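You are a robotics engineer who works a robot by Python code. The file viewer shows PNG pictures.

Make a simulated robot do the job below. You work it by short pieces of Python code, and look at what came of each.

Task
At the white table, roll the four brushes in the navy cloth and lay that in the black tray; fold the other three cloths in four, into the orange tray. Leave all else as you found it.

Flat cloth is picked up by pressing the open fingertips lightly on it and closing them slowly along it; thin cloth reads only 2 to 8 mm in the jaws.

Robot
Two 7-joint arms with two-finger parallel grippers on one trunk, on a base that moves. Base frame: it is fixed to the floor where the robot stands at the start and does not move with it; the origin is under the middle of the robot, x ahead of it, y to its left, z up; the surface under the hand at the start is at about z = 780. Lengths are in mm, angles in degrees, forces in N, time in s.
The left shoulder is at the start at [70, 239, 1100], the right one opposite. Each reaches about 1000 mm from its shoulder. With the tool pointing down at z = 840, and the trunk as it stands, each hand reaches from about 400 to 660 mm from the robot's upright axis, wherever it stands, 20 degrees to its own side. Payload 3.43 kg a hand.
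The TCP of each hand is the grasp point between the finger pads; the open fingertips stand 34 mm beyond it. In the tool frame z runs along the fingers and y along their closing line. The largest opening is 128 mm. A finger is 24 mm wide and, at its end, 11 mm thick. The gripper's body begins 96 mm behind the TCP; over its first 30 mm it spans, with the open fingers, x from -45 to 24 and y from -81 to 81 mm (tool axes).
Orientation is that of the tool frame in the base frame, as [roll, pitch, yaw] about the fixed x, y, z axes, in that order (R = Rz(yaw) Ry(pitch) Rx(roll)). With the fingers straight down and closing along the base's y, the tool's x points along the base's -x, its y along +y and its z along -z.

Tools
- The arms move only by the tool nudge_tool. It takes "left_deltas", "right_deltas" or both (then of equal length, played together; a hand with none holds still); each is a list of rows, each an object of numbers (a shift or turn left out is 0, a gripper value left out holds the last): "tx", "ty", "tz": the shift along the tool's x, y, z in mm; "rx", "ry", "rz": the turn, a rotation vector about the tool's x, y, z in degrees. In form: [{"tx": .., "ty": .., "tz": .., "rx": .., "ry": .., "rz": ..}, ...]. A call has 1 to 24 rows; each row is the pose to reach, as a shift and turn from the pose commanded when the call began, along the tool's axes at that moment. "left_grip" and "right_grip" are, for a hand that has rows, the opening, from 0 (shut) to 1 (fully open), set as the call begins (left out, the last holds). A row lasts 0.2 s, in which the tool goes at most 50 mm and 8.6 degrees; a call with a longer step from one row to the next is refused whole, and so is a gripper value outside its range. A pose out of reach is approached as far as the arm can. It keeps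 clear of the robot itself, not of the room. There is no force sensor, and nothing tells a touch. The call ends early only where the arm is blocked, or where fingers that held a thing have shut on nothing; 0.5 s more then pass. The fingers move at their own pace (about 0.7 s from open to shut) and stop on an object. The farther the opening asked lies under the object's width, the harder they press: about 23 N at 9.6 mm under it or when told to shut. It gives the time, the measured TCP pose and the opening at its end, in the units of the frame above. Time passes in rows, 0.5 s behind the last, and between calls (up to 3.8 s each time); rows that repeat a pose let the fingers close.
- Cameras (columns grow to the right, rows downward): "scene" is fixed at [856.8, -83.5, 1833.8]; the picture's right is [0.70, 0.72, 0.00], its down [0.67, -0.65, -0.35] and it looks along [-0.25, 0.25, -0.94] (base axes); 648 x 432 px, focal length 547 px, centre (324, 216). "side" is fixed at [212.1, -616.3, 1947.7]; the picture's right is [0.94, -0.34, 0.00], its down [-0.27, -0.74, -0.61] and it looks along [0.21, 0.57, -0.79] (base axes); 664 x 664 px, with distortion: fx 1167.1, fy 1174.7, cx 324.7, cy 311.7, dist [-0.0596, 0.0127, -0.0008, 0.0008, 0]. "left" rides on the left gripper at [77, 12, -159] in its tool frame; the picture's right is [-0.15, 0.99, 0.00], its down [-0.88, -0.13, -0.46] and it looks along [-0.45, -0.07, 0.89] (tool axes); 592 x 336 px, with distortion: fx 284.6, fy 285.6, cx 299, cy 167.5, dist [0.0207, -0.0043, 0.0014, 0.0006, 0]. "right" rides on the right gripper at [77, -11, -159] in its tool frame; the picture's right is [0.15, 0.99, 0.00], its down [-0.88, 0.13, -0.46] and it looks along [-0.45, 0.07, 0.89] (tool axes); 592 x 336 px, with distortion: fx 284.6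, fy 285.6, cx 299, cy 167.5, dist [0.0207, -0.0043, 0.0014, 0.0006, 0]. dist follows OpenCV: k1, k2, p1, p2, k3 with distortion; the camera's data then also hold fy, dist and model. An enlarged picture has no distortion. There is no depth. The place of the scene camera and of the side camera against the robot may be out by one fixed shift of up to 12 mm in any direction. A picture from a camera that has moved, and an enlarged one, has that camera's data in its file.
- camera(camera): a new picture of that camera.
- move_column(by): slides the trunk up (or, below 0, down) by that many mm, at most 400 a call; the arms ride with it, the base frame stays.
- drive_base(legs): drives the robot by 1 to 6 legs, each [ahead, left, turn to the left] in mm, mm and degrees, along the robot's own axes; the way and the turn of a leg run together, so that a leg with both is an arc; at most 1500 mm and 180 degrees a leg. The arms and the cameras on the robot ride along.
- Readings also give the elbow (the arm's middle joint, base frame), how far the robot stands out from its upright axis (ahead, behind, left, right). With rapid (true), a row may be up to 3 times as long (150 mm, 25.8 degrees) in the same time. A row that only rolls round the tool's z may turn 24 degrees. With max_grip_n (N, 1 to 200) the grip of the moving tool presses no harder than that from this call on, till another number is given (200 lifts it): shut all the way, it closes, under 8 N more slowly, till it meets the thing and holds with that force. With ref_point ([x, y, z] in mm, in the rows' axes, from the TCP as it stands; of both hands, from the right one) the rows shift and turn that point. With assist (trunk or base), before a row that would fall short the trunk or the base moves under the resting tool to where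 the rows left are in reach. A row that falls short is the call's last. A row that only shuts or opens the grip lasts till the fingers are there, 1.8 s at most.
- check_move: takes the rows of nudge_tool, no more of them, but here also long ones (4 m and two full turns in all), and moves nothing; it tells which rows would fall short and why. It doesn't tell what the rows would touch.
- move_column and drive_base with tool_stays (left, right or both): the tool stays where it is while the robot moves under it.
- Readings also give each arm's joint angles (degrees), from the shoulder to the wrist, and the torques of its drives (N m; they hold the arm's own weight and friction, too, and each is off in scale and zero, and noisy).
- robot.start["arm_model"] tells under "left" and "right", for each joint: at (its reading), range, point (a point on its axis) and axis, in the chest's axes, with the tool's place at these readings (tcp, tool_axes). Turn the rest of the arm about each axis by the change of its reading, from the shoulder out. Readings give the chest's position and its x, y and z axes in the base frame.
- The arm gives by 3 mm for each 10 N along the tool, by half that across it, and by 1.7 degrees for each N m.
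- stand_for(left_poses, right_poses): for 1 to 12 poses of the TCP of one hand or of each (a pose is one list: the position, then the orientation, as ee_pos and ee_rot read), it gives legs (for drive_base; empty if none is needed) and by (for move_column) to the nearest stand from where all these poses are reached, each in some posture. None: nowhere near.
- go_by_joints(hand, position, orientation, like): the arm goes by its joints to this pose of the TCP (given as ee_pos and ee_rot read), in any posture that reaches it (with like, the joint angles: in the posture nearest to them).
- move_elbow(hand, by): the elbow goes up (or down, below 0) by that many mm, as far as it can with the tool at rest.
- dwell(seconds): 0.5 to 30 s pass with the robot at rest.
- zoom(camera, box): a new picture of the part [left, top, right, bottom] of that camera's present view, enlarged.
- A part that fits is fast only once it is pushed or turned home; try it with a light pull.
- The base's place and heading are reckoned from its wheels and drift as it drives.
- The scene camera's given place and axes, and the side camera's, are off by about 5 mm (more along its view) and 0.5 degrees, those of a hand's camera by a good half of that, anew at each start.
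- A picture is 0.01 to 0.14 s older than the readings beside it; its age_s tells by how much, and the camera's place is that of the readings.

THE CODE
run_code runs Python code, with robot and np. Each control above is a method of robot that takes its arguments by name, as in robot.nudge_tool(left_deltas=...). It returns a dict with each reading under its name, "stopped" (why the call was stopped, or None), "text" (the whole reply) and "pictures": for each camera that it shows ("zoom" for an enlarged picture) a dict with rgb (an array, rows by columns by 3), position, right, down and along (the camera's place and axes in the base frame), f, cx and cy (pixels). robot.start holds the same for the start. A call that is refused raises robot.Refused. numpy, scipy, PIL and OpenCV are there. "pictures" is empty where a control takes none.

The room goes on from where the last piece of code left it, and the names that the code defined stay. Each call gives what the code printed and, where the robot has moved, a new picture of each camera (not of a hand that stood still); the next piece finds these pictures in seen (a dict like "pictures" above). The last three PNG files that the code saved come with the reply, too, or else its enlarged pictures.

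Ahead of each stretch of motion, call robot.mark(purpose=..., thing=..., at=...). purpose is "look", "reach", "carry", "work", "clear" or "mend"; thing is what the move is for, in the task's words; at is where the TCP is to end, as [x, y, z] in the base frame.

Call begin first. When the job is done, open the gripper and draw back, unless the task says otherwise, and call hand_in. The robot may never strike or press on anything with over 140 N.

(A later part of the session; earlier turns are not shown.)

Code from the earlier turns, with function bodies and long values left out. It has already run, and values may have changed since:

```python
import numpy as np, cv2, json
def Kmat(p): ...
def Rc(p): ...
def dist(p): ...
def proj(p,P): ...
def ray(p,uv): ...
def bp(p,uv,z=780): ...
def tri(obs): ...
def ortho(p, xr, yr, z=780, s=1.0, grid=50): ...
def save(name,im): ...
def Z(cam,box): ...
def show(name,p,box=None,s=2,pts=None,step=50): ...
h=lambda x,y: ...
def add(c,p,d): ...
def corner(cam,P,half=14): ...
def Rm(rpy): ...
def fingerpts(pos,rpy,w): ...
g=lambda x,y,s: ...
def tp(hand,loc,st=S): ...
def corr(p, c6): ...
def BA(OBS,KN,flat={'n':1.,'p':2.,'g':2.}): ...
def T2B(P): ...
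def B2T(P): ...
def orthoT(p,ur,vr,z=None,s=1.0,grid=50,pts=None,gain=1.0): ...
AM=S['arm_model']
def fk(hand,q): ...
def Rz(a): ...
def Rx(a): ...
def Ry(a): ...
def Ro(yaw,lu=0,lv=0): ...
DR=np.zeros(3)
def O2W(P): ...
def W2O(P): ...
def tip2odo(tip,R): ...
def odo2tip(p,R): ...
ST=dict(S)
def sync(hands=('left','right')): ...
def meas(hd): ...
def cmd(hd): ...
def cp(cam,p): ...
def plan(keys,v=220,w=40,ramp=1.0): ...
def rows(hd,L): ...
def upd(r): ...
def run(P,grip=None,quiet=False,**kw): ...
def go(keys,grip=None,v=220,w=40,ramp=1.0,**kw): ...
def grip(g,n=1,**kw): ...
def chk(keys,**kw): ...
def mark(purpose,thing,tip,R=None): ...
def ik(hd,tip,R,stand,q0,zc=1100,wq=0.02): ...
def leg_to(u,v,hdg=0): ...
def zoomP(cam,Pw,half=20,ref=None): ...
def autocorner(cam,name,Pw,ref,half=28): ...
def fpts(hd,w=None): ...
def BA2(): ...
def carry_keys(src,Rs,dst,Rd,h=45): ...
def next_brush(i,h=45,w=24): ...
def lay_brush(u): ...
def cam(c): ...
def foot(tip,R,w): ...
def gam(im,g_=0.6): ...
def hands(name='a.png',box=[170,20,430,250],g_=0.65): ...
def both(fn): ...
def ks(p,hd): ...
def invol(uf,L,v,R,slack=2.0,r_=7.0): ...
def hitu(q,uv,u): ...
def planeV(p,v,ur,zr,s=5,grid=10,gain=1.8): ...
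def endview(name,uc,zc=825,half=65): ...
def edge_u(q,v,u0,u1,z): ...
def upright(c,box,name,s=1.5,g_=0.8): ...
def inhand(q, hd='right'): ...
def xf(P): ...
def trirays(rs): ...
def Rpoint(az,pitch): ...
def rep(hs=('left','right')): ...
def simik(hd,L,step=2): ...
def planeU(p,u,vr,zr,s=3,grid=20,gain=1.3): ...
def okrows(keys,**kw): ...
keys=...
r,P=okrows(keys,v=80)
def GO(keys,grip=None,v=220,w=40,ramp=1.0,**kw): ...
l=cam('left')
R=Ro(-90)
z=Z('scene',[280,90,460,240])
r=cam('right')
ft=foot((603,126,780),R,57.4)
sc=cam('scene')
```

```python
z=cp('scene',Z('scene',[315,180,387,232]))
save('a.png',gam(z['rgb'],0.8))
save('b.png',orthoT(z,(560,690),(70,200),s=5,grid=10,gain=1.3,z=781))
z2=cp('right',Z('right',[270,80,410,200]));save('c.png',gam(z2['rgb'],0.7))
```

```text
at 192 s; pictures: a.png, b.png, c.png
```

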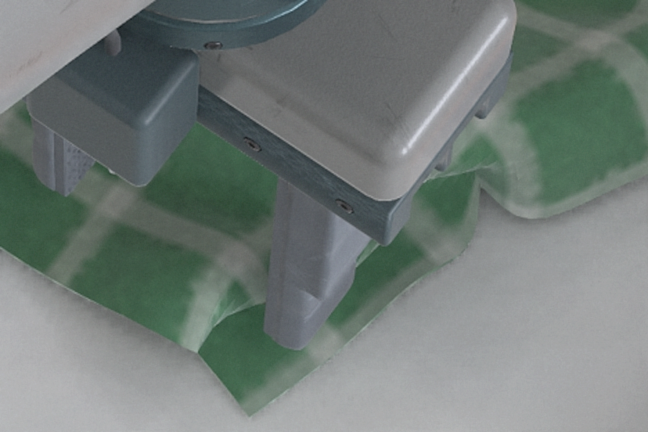

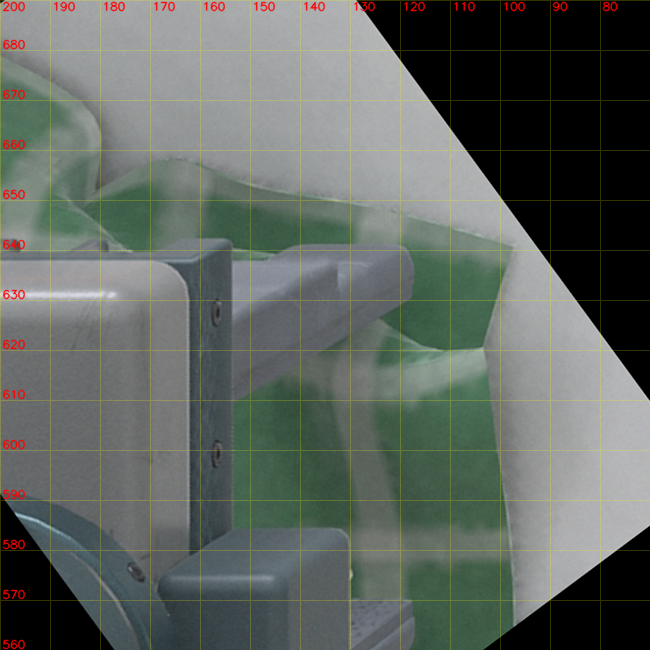

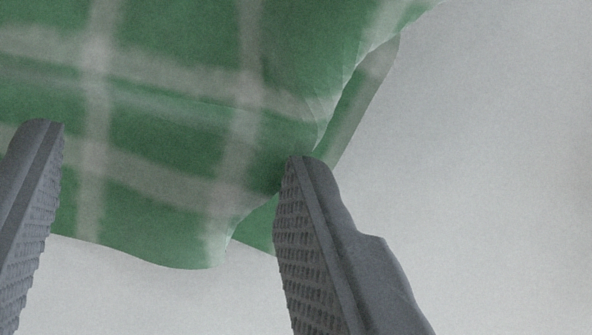

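```python
mark('work','green cloth',(632,116,780),R)
GO({'right':[((605,114,791),R,80),((605,113.5,779.8),R,40)]},v=100)
GO({'right':[((632,116,779.8),R)]},v=150,ramp=0.01,grip={'right':112})
z=Z('scene',[280,90,460,240]);save('a.png',gam(z['rgb'],0.8))
r=cam('right');save('b.png',gam(r['rgb'],0.7))
sc=cam('scene');save('c.png',orthoT(sc,(420,800),(50,420),s=2,gain=1.3))
```

```text
t 192.7 rows 4
  right tip [605.13 113.37 781.9 ] off [ 0.13 -0.13  2.1 ] ang 0.1 w 57.6 q [94, 22, -116, 107, -93, 65, -6] elb [ 536. -187. 1196.]
t 193.6 rows 1
  right tip [632.3  115.85 781.9 ] off [ 0.3  -0.15  2.1 ] ang 0.1 w 111.9 q [94, 22, -115, 101, -91, 66, -11] elb [ 539. -179. 1193.]
at 194 s; pictures: scene, right, side, a.png, b.png, c.png
```

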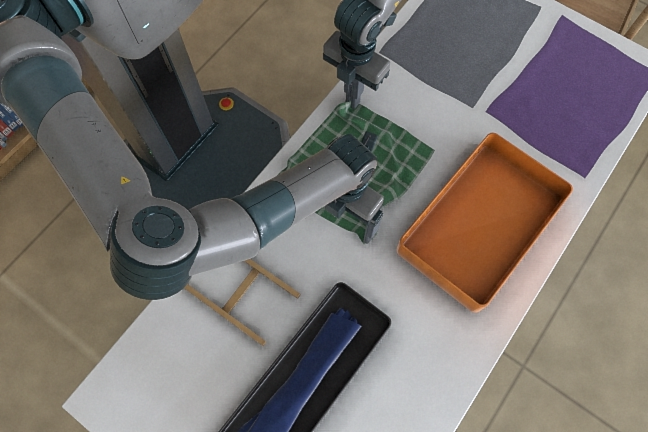

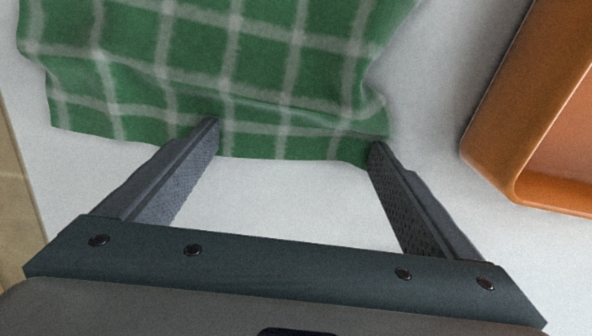

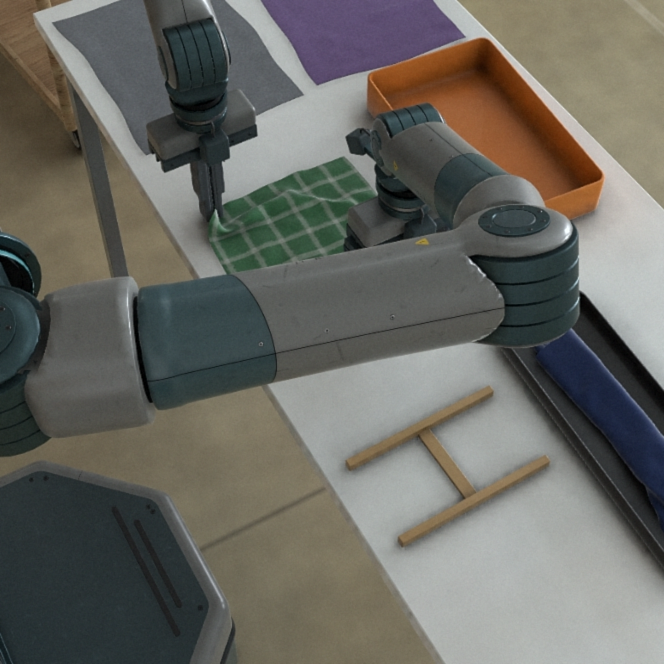

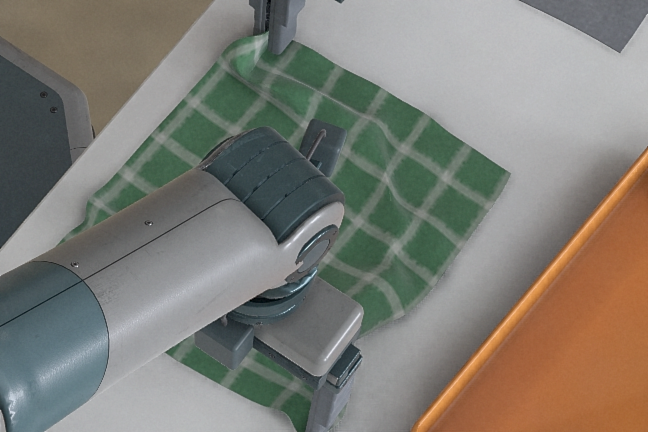

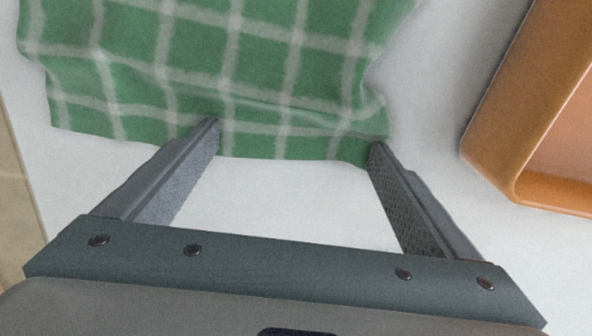

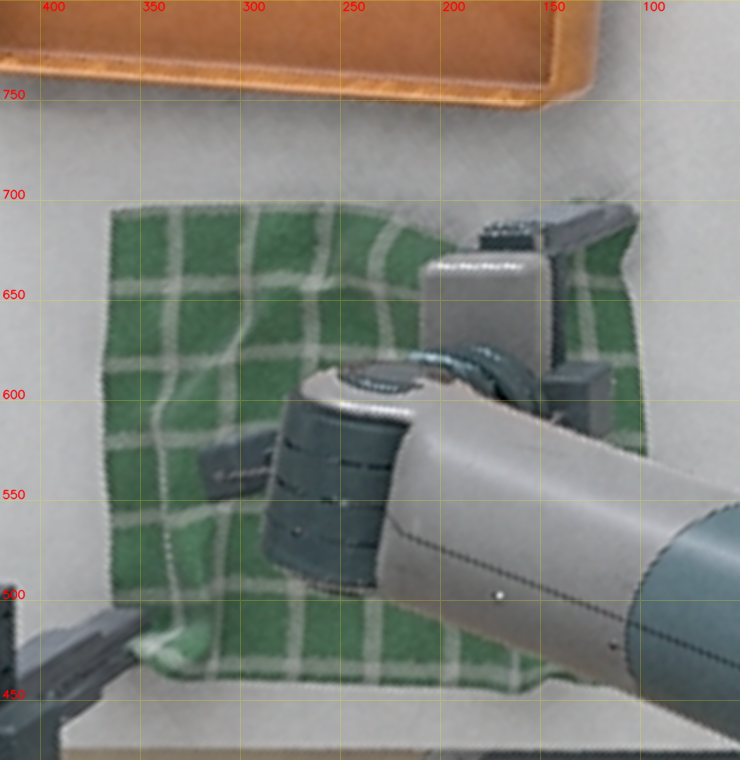

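```python
R=Ro(-90)
mark('clear','green cloth',(625,119,812),R)
GO({'right':[((632,116,790),R,60),((625,119,812),R)],'left':[((486,354.5,791),R,30),((490,354.5,822),R)]},v=150,grip={'left':58},quiet=True)
mark('reach','green cloth',(578,130,803),R)
GO({'right':[((600,125,818),R),((578,130,803),R)],'left':[((535,350,830),R),((578,346,803),R)]},v=200,grip={'right':58})
z=Z('scene',[280,90,460,240]);save('a.png',gam(z['rgb'],0.8))
l=cam('left');r=cam('right')
save('b.png',np.hstack([orthoT(l,(440,720),(230,420),z=781,s=2.5,gain=1.4,grid=20),orthoT(r,(440,720),(70,260),z=781,s=2.5,gain=1.4,grid=20)]))
sc=cam('scene');save('c.png',orthoT(sc,(420,800),(50,420),s=2,gain=1.3,z=781))
```

```text
t 196.4 rows 4
  right tip [577.61 129.9  802.8 ] off [-0.39 -0.1  -0.2 ] ang 0.2 w 58.5 q [96, 21, -116, 112, -93, 66, 0] elb [ 538. -177. 1212.]
  left tip [577.85 346.71 803.6 ] off [-0.15  0.71  0.6 ] ang 0.3 w 57.6 q [102, 32, -123, 117, 87, -62, -7] elb [ 503.  634. 1239.]
at 196 s; pictures: scene, right, left, side, a.png, b.png, c.png
```

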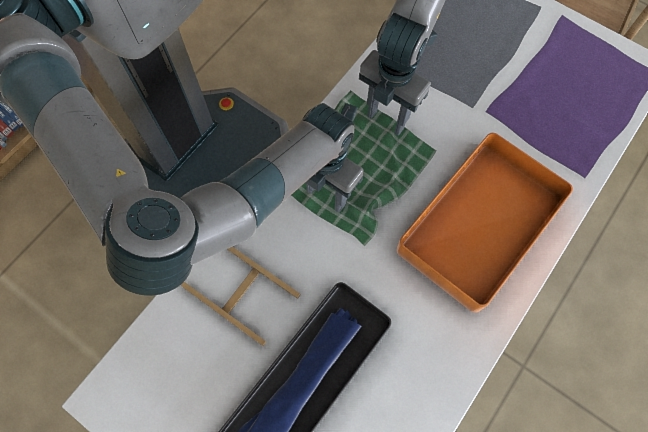

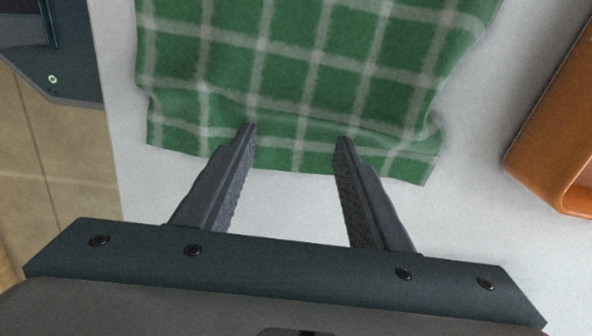

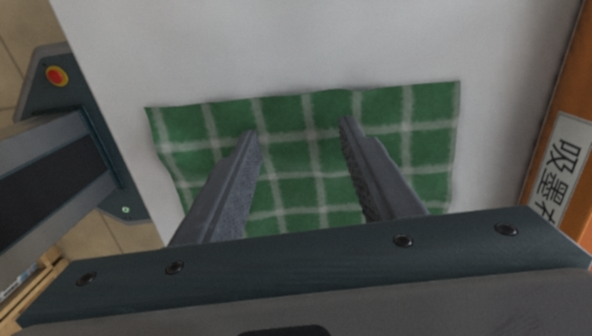

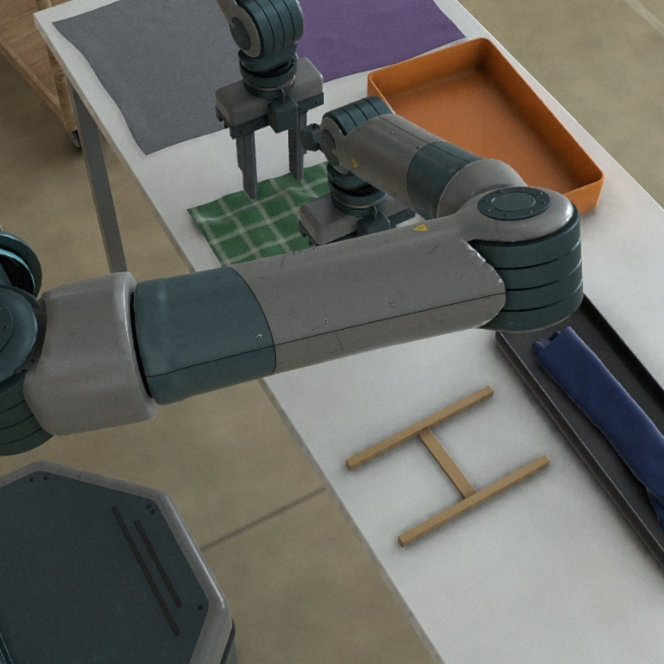

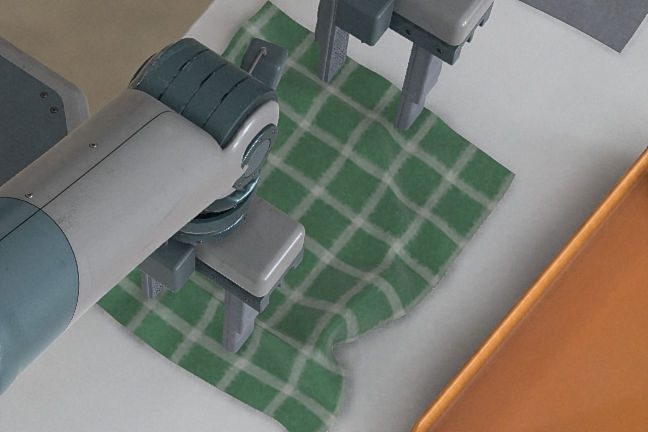

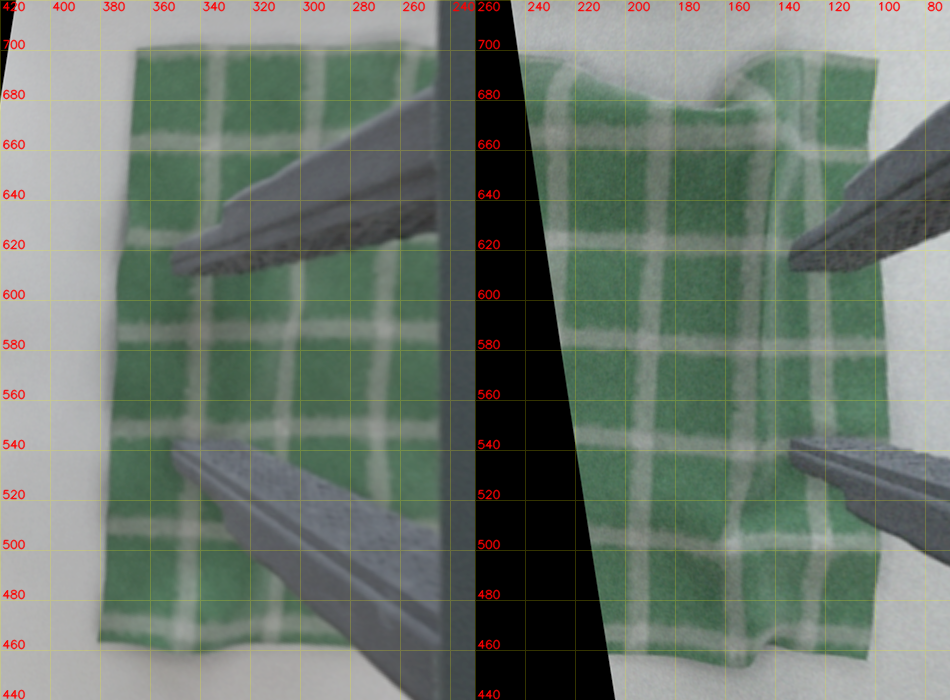

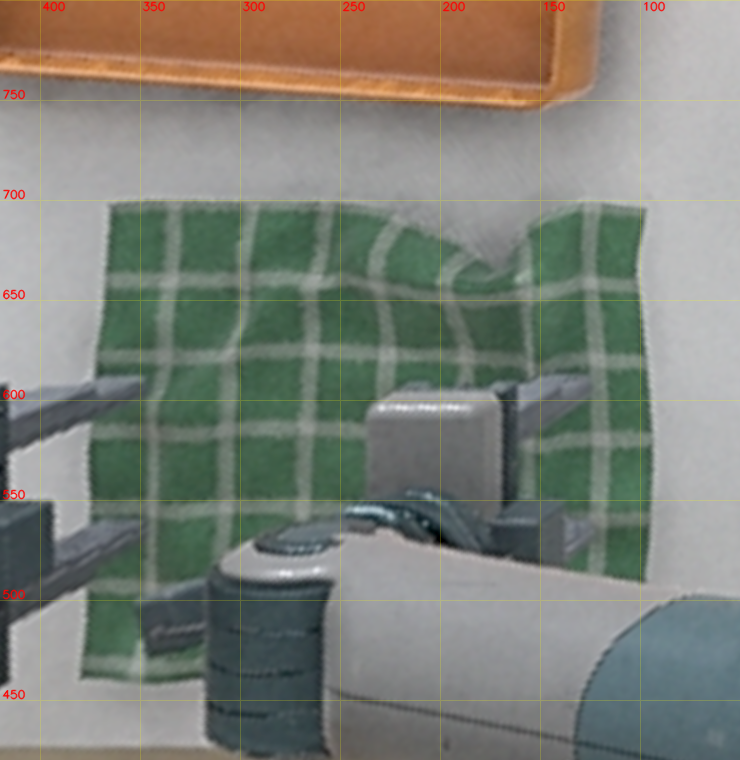

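```python
mark('reach','green cloth',(577,119,779),R)
GO({'right':[((577,120,790),R,80),((577,119,779.0),R,40)],'left':[((581.5,353,790),R,80),((582,354,779.0),R,40)]},v=100)
grip({'right':0,'left':0},max_grip_n=20)
z=Z('scene',[280,90,460,240]);save('a.png',gam(z['rgb'],0.8))
hands('b.png',box=[120,20,480,250])
```

```text
t 197.6 rows 4
  right tip [576.98 119.07 781.8 ] off [-0.02  0.07  2.8 ] ang 0.1 w 58.5 q [95, 22, -117, 111, -96, 65, -1] elb [ 537. -185. 1198.]
  left tip [581.78 353.78 781.7 ] off [-0.22 -0.22  2.7 ] ang 0.3 w 57.5 q [100, 32, -124, 115, 84, -60, -8] elb [ 503.  637. 1223.]
t 199.3 rows 1
  right tip [577.55 119.02 781.8 ] off [0.55 0.02 2.8 ] ang 0.3 w 2.5 q [95, 22, -117, 111, -96, 66, -1] elb [ 537. -184. 1197.]
  left tip [582.28 353.96 781.7 ] off [ 0.28 -0.04  2.7 ] ang 0.3 w 2.8 q [99, 33, -124, 115, 84, -60, -8] elb [ 503.  637. 1223.]
at 199 s; pictures: scene, right, left, side, a.png, b.png
```

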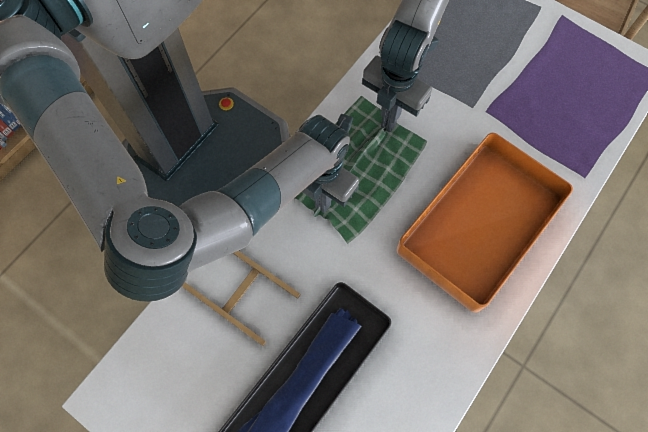

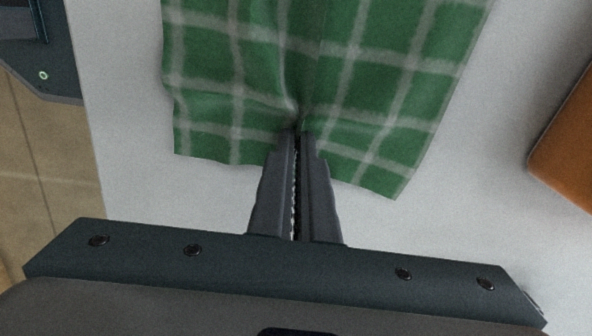

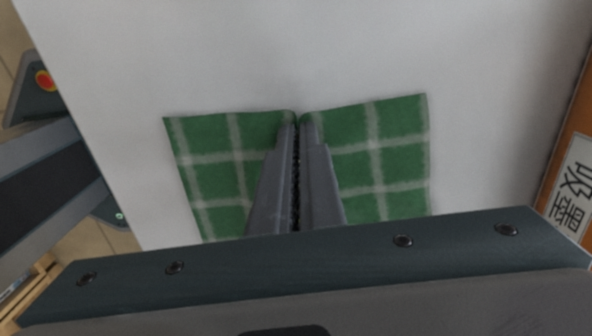

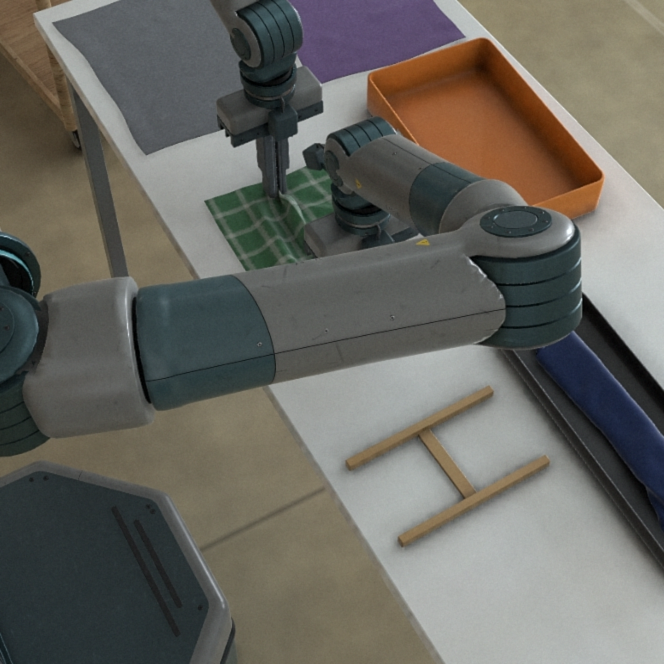

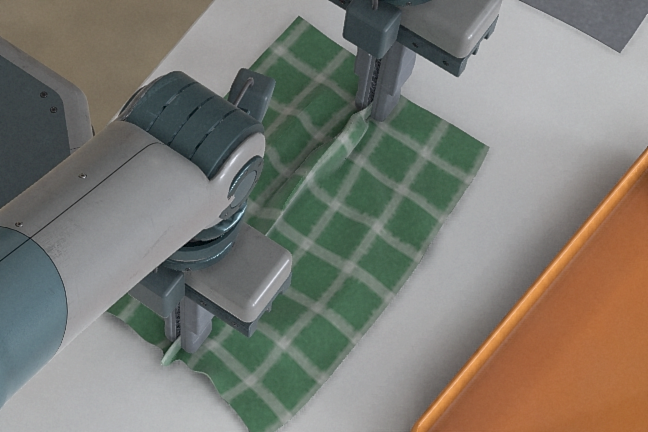

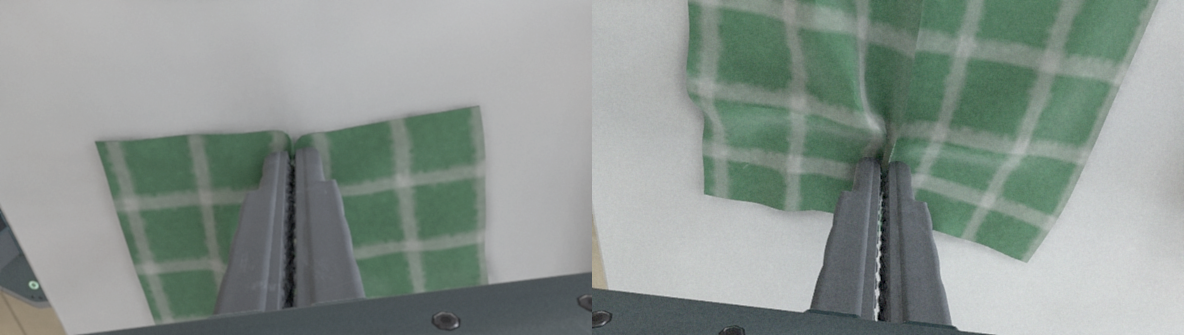

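```python
mark('work','green cloth',(552,114,888),R)
GO({'right':[((575,117,810),R,90),((552,114.5,888),R)],'left':[((579,356,810),R,90),((552,358.5,888),R)]},v=140)
z=Z('scene',[280,80,460,230]);save('a.png',gam(z['rgb'],0.8))
z=Z('side',[170,110,430,290]);save('c.png',gam(z['rgb'],0.8))
hands('b.png',box=[120,20,480,250])
```

```text
t 201.0 rows 6
  right tip [552.09 114.08 887.8 ] off [ 0.09 -0.42 -0.2 ] ang 0.3 w 2.4 q [104, 25, -111, 119, -86, 71, 0] elb [ 519. -206. 1267.]
  left tip [551.94 358.32 888.2 ] off [-0.06 -0.18  0.2 ] ang 0.3 w 2.8 q [111, 36, -120, 124, 94, -66, -7] elb [ 473.  661. 1294.]
at 203 s; pictures: scene, right, left, side, a.png, c.png, b.png
```

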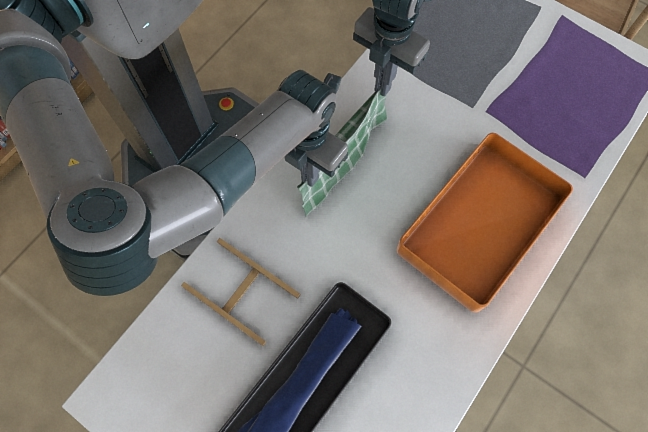

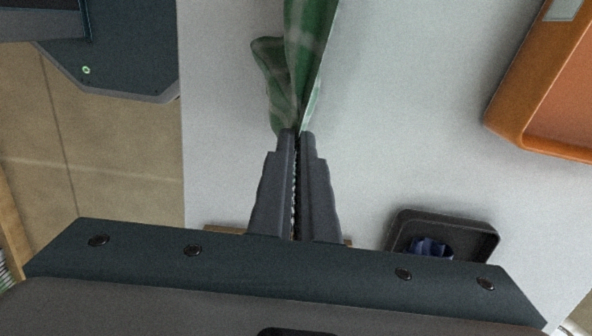

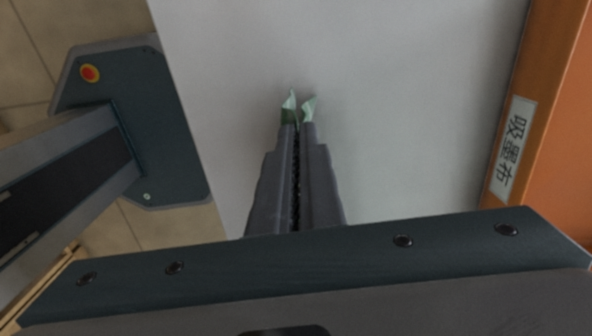

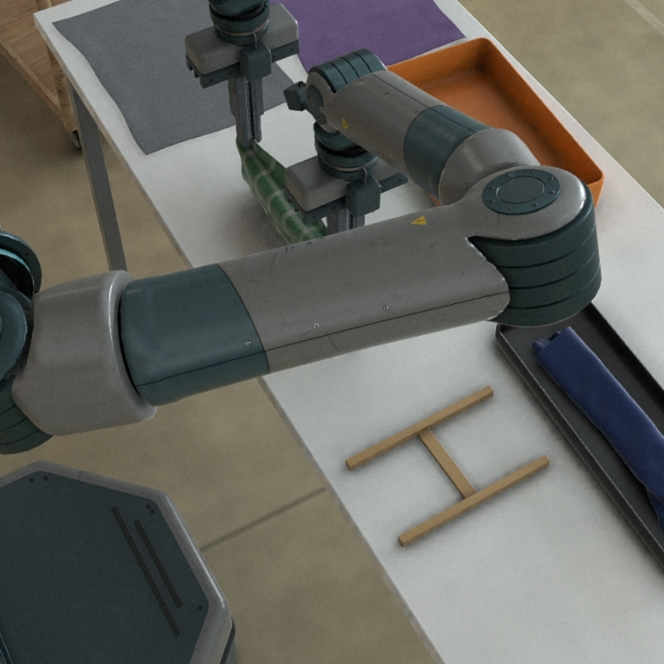

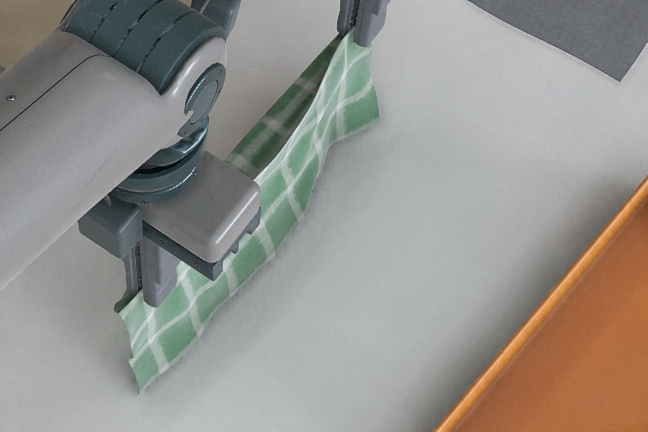

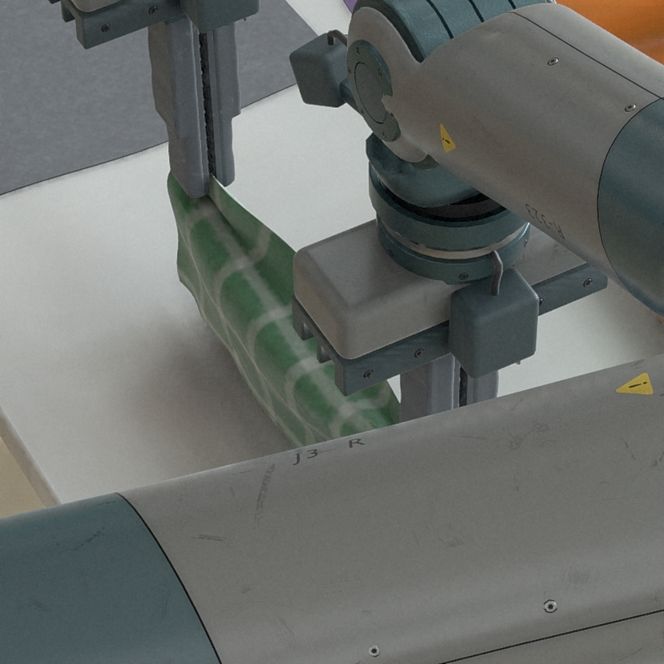

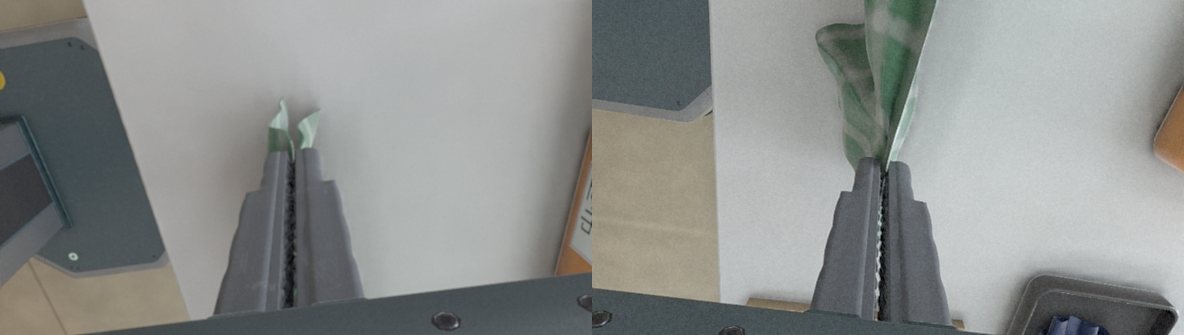

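```python
z=cp('scene',Z('scene',[320,85,400,175]));save('a.png',cv2.resize(gam(z['rgb'],0.9),None,fx=1.6,fy=1.6,interpolation=cv2.INTER_CUBIC))
z2=cp('side',Z('side',[225,130,345,250]));save('b.png',gam(z2['rgb'],0.7))
z3=cp('right',Z('right',[220,0,380,150]));save('c.png',cv2.resize(gam(z3['rgb'],0.6),None,fx=1.6,fy=1.6,interpolation=cv2.INTER_CUBIC))
```

```text
at 203 s; pictures: a.png, b.png, c.png
```

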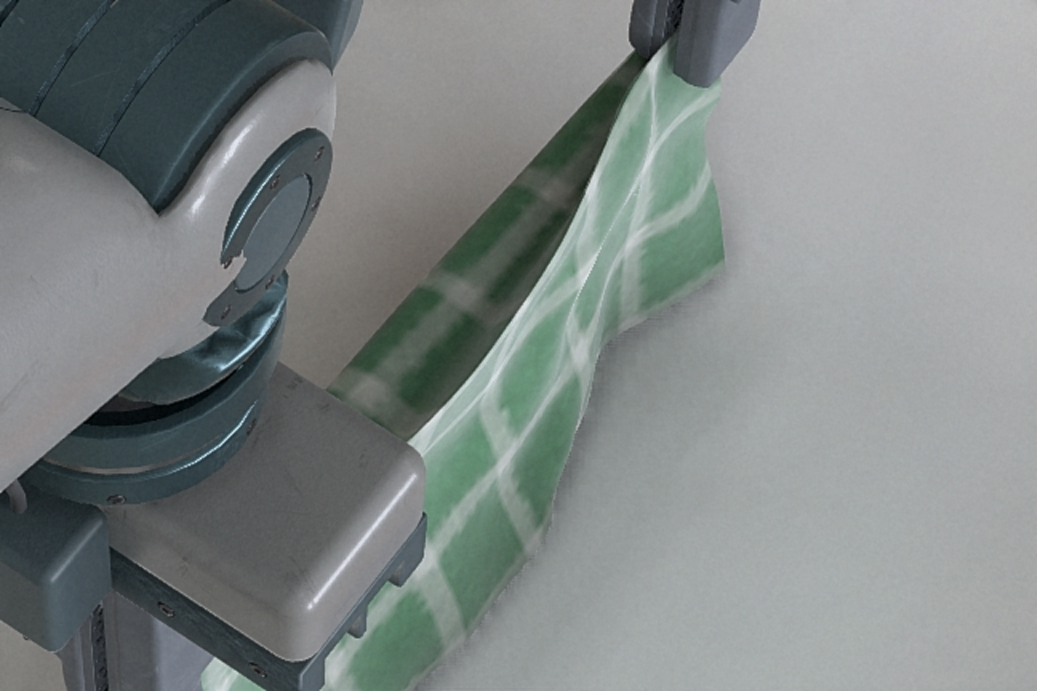

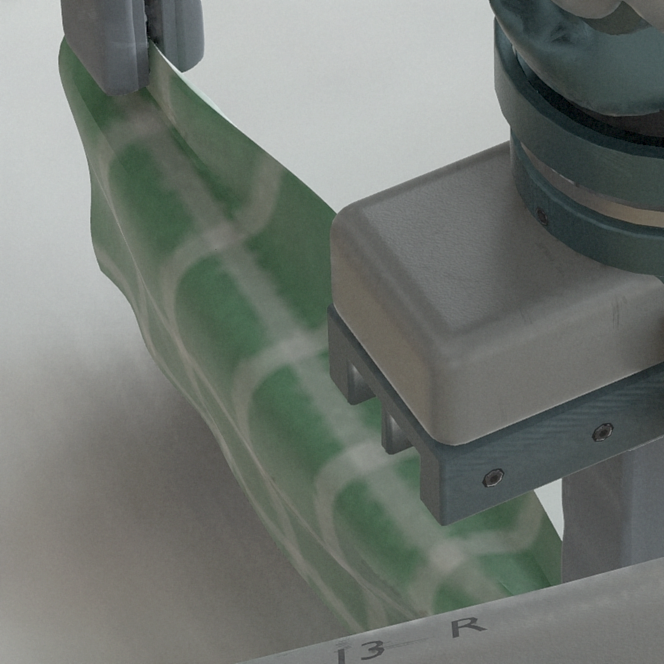

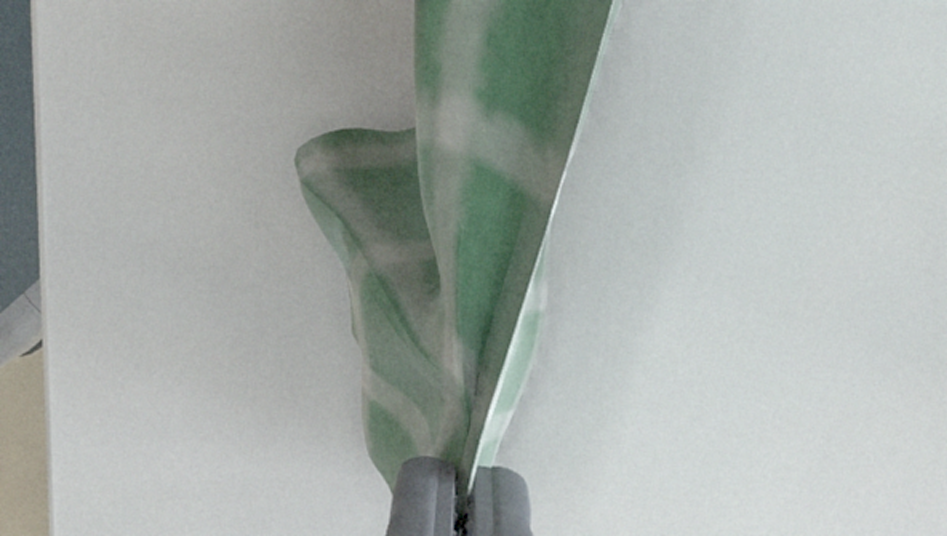

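```python
path=[(560,874,3),(585,855,10),(615,828,19),(645,804,27),(668,794,32)]
keys={'right':[((u,114.5,z),Ro(-90,lu=a)) for u,z,a in path],'left':[((u,358.5,z),Ro(-90,lu=a)) for u,z,a in path]}
P=plan(keys,v=130);simik('left',P['left'],3);simik('right',P['right'],3)
mark('work','green cloth',(668,114.5,794),Ro(-90,lu=32))
GO(keys,v=130)
z=Z('scene',[280,90,460,240]);save('a.png',gam(z['rgb'],0.8))
z=Z('side',[170,110,430,290]);save('c.png',gam(z['rgb'],0.8))
hands('b.png',box=[60,0,480,250])
```

```text
left 0 [ 109   36 -121  120   96  -66  -11] elb [ 479.  656. 1283.] err 0.0
left 3 [ 100   30 -118   96  111  -74  -32] elb [ 512.  618. 1228.] err 0.0
left 6 [  90   20 -116   65  121  -89  -52] elb [ 543.  546. 1162.] err 0.0
left 7 [  88   17 -116   58  122  -93  -55] elb [ 547.  527. 1150.] err 0.0
right 0 [ 103   25 -111  116  -84   71   -3] elb [ 523. -203. 1256.] err 0.0
right 3 [  94   21 -110   92  -71   78  -25] elb [ 540. -174. 1198.] err 0.0
right 6 [  85   11 -108   59  -62   92  -45] elb [ 553. -101. 1136.] err 0.0
right 7 [  84    8 -108   51  -61   96  -50] elb [ 554.  -80. 1125.] err 0.0
t 205.4 rows 8
  right tip [668.31 114.28 793.7 ] off [ 0.31 -0.22 -0.3 ] ang 0.1 w 2.4 q [85, 9, -109, 54, -60, 95, -49] elb [ 555.  -85. 1132.]
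  left tip [667.88 359.18 794.27] off [-0.12  0.68  0.27] ang 0.5 w 2.6 q [89, 18, -117, 60, 123, -91, -54] elb [ 545.  534. 1157.]
at 205 s; pictures: scene, right, left, side, a.png, c.png, b.png
```

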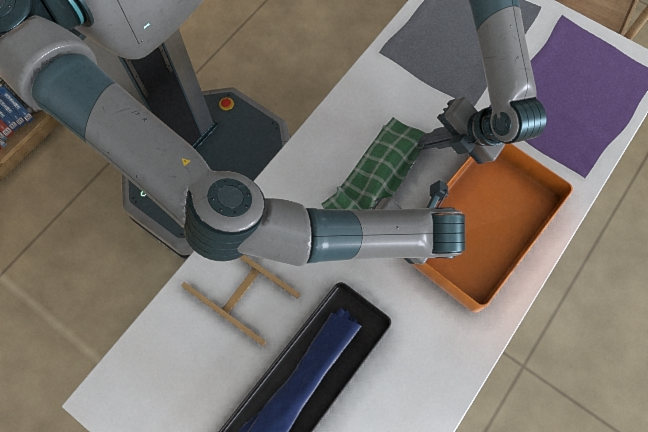

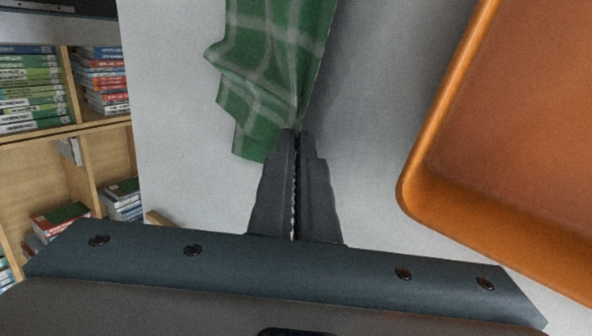

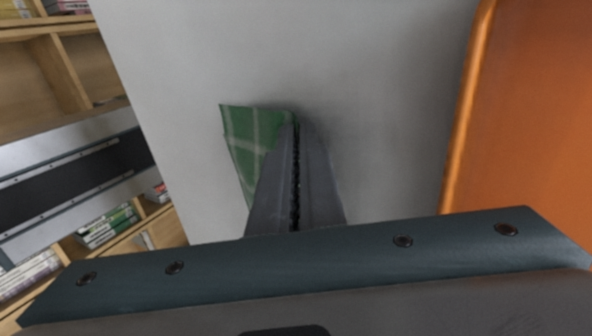

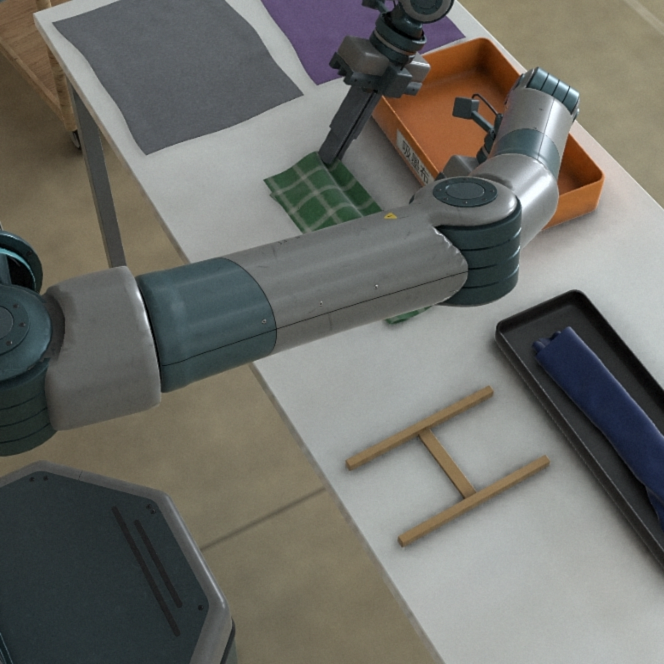

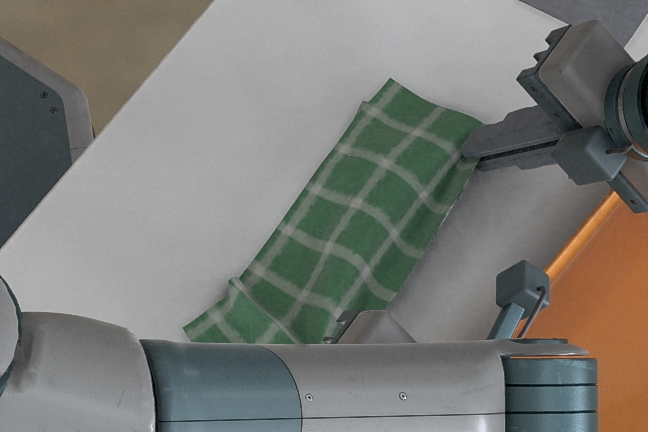

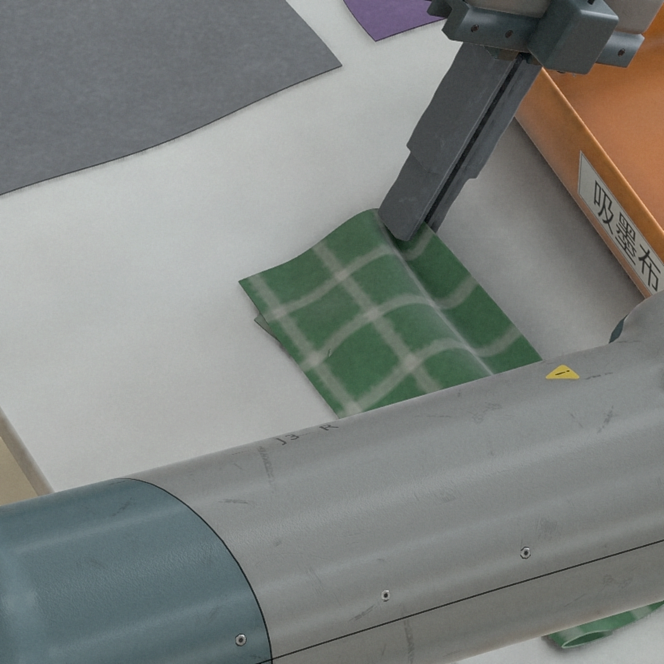

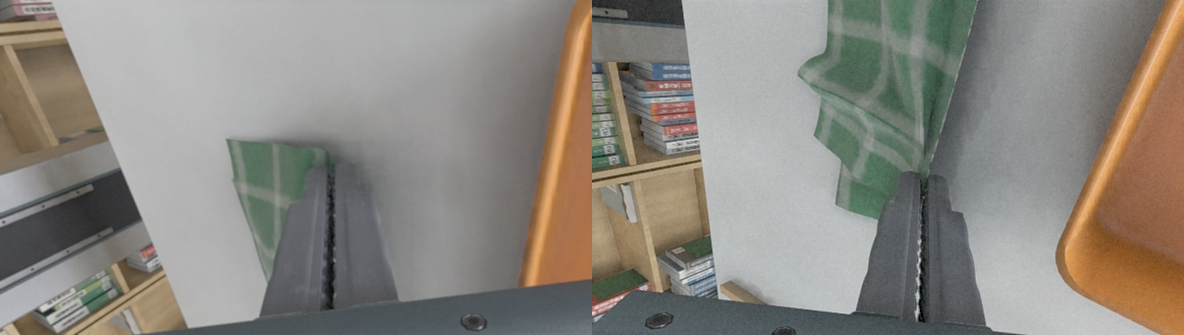

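```python
Rl=Ro(-90,lu=32)
mark('clear','green cloth',(697,114.5,835),Rl)
grip({'right':22,'left':22},quiet=True)
GO({'right':[((684,114.5,808),Rl,70),((697,112,838),Ro(-90,lu=26))],'left':[((684,358.5,808),Rl,70),((697,361,838),Ro(-90,lu=26))]},v=140)
z=Z('scene',[280,90,460,240]);save('a.png',gam(z['rgb'],0.8))
hands('b.png',box=[60,0,480,250])
```

```text
t 207.4 rows 4
  right tip [697.75 111.27 837.47] off [ 0.75 -0.73 -0.53] ang 0.2 w 22.4 q [90, 10, -108, 57, -62, 93, -47] elb [ 556.  -97. 1167.]
  left tip [697.34 361.02 838.17] off [0.34 0.02 0.17] ang 0.4 w 21.6 q [94, 19, -117, 62, 122, -90, -53] elb [ 544.  541. 1193.]
at 207 s; pictures: scene, right, left, side, a.png, b.png
```

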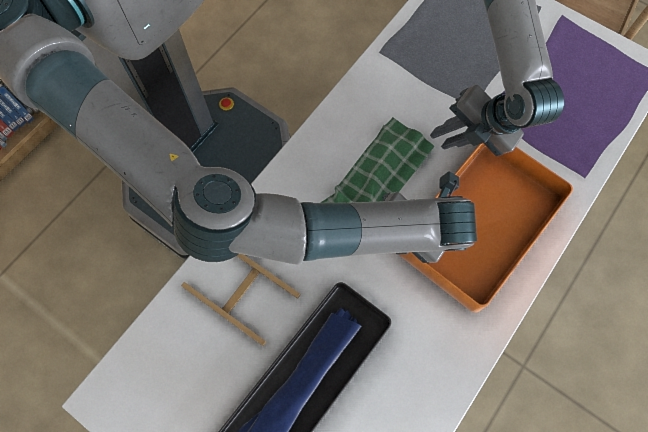

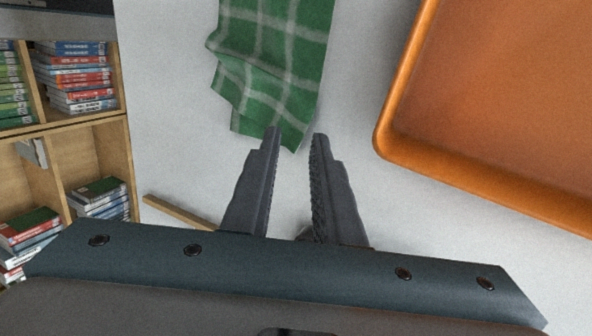

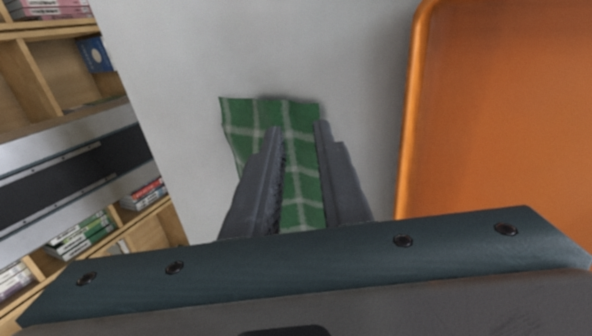

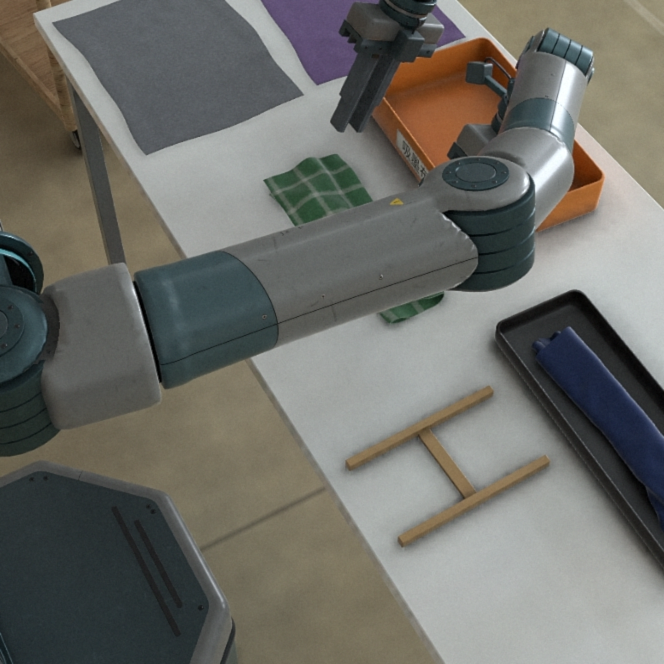

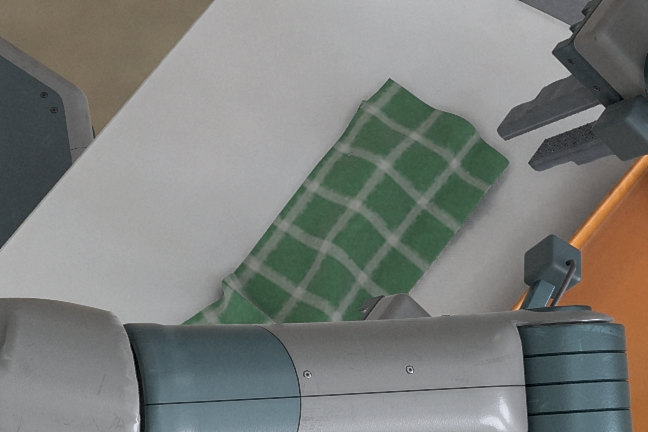

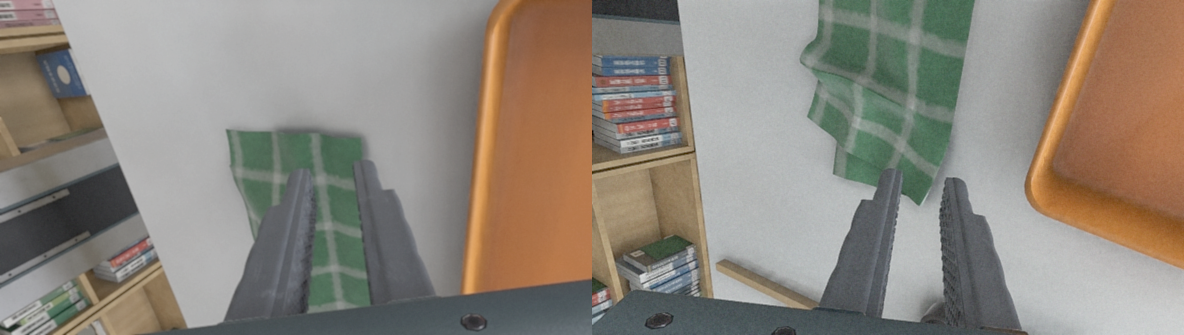

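```python
keys={'right':[((650,50,862),Ro(-55,lu=12)),((560,-70,860),Ro(0))],'left':[((630,420,864),Ro(-90,lu=13)),((495,500,860),Ro(-90))]}
P=plan(keys,v=250,w=55);simik('left',P['left'],3);simik('right',P['right'],3)
r,_=okrows(keys,v=250,w=55);print(r['text'])
print(AM['right']['range'],AM['left']['range'])
print(ST['robot x, y, heading'],DR,[k for k in ST])
st=(140,500,0)
qR=np.array([96,21,-116,112,-93,66,0.]);qL=np.array([102,32,-123,117,87,-62,-7.])
for hd,tip,Rr,q0 in [('right',(581,535,780),Ro(-90),qR),('right',(861,535,780),Ro(-90),qR),('left',(573,810,780),Ro(-90),qL),('left',(873,810,780),Ro(-90),qL),
   ('right',(640,237,780),Ro(0),qR+[0,0,0,0,0,0,0]),('right',(858,360,1000),Ro(0),qR),('right',(858,220,800),Ro(0,lv=-32),qR),('right',(640,672,780),Ro(0),qR),('right',(750,672,780),Ro(0),qR),('right',(800,672,780),Ro(0),qR)]:
    q,e=ik(hd,tip,Rr,st,q0,zc=1179);print(hd,tip,np.round(q),round(e,1))
```

```text
left 0 [  95   21 -117   67  121  -88  -51] elb [ 541.  557. 1201.] err 0.0
left 3 [ 103   36 -119   96  111  -76  -38] elb [ 489.  658. 1247.] err 0.0
left 6 [ 108   49 -123  118   97  -70  -27] elb [ 423.  734. 1256.] err 0.0
left 9 [ 111   60 -126  133   86  -70  -19] elb [ 359.  787. 1245.] err 0.0
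right 0 [  91   13 -108   62  -64   91  -49] elb [ 556. -113. 1173.] err 0.0
right 3 [  95   28 -106   90  -75   82  -64] elb [ 524. -220. 1203.] err 0.0
right 6 [  96   40 -107  109  -84   79  -87] elb [ 477. -303. 1207.] err 0.0
right 9 [  98   52 -108  123  -93   77 -110] elb [ 419. -367. 1207.] err 0.0
every row is in reach
[[-66.0, 170.0], [-23.0, 147.0], [-147.0, 147.0], [2.0, 144.0], [-164.0, 164.0], [-115.0, 115.0], [-172.0, 172.0]] [[-66.0, 170.0], [-23.0, 147.0], [-147.0, 147.0], [2.0, 144.0], [-164.0, 164.0], [-115.0, 115.0], [-172.0, 172.0]]
[31.3, 193.7, 9.4] [-0.86  4.64 -0.14] ['stopped', 'text', 'time_s', 'left_ee_pos', 'left_ee_rot', 'left_grip_width', 'left_joint angles', 'left_joint torques', 'left_elbow', 'right_ee_pos', 'right_ee_rot', 'right_grip_width', 'right_joint angles', 'right_joint torques', 'right_elbow', 'trunk travel left (down, up)', 'robot x, y, heading', 'stands out', 'chest position', 'chest axes', 'pictures', 'arm_model', "right joints allow a turn about the tool's z of", "left joints allow a turn about the tool's z of", 'stopped in row 6 (left hand)', 'left hand out of reach, approached as far as the arm can', 'stopped (left hand)']
right (581, 535, 780) [  92.    8. -114.  114.  -98.   67.   17.] 0.0
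right (861, 535, 780) [  86.   -1. -108.   52.  -82.   74.  -38.] 0.0
left (573, 810, 780) [ 103.   56. -133.  130.   75.  -61.  -15.] 0.0
left (873, 810, 780) [  91.   33. -115.   66.  101.  -68.  -59.] 0.0
right (640, 237, 780) [ 102.   45. -130.  119.  -98.   59. -107.] 0.0
right (858, 360, 1000) [ 102.   22.  -99.   71.  -78.   90. -132.] 0.0
right (858, 220, 800) [  73.   42.  -82.   62.  -68.   72. -168.] 0.0
right (640, 672, 780) [  89.   -9. -110.   86.  -89.   70.  -86.] 0.0
right (750, 672, 780) [  86.  -11. -107.   62.  -85.   74. -107.] 0.0
right (800, 672, 780) [  84.  -15. -106.   46.  -84.   76. -119.] 0.1
at 207 s; pictures: scene, side
```

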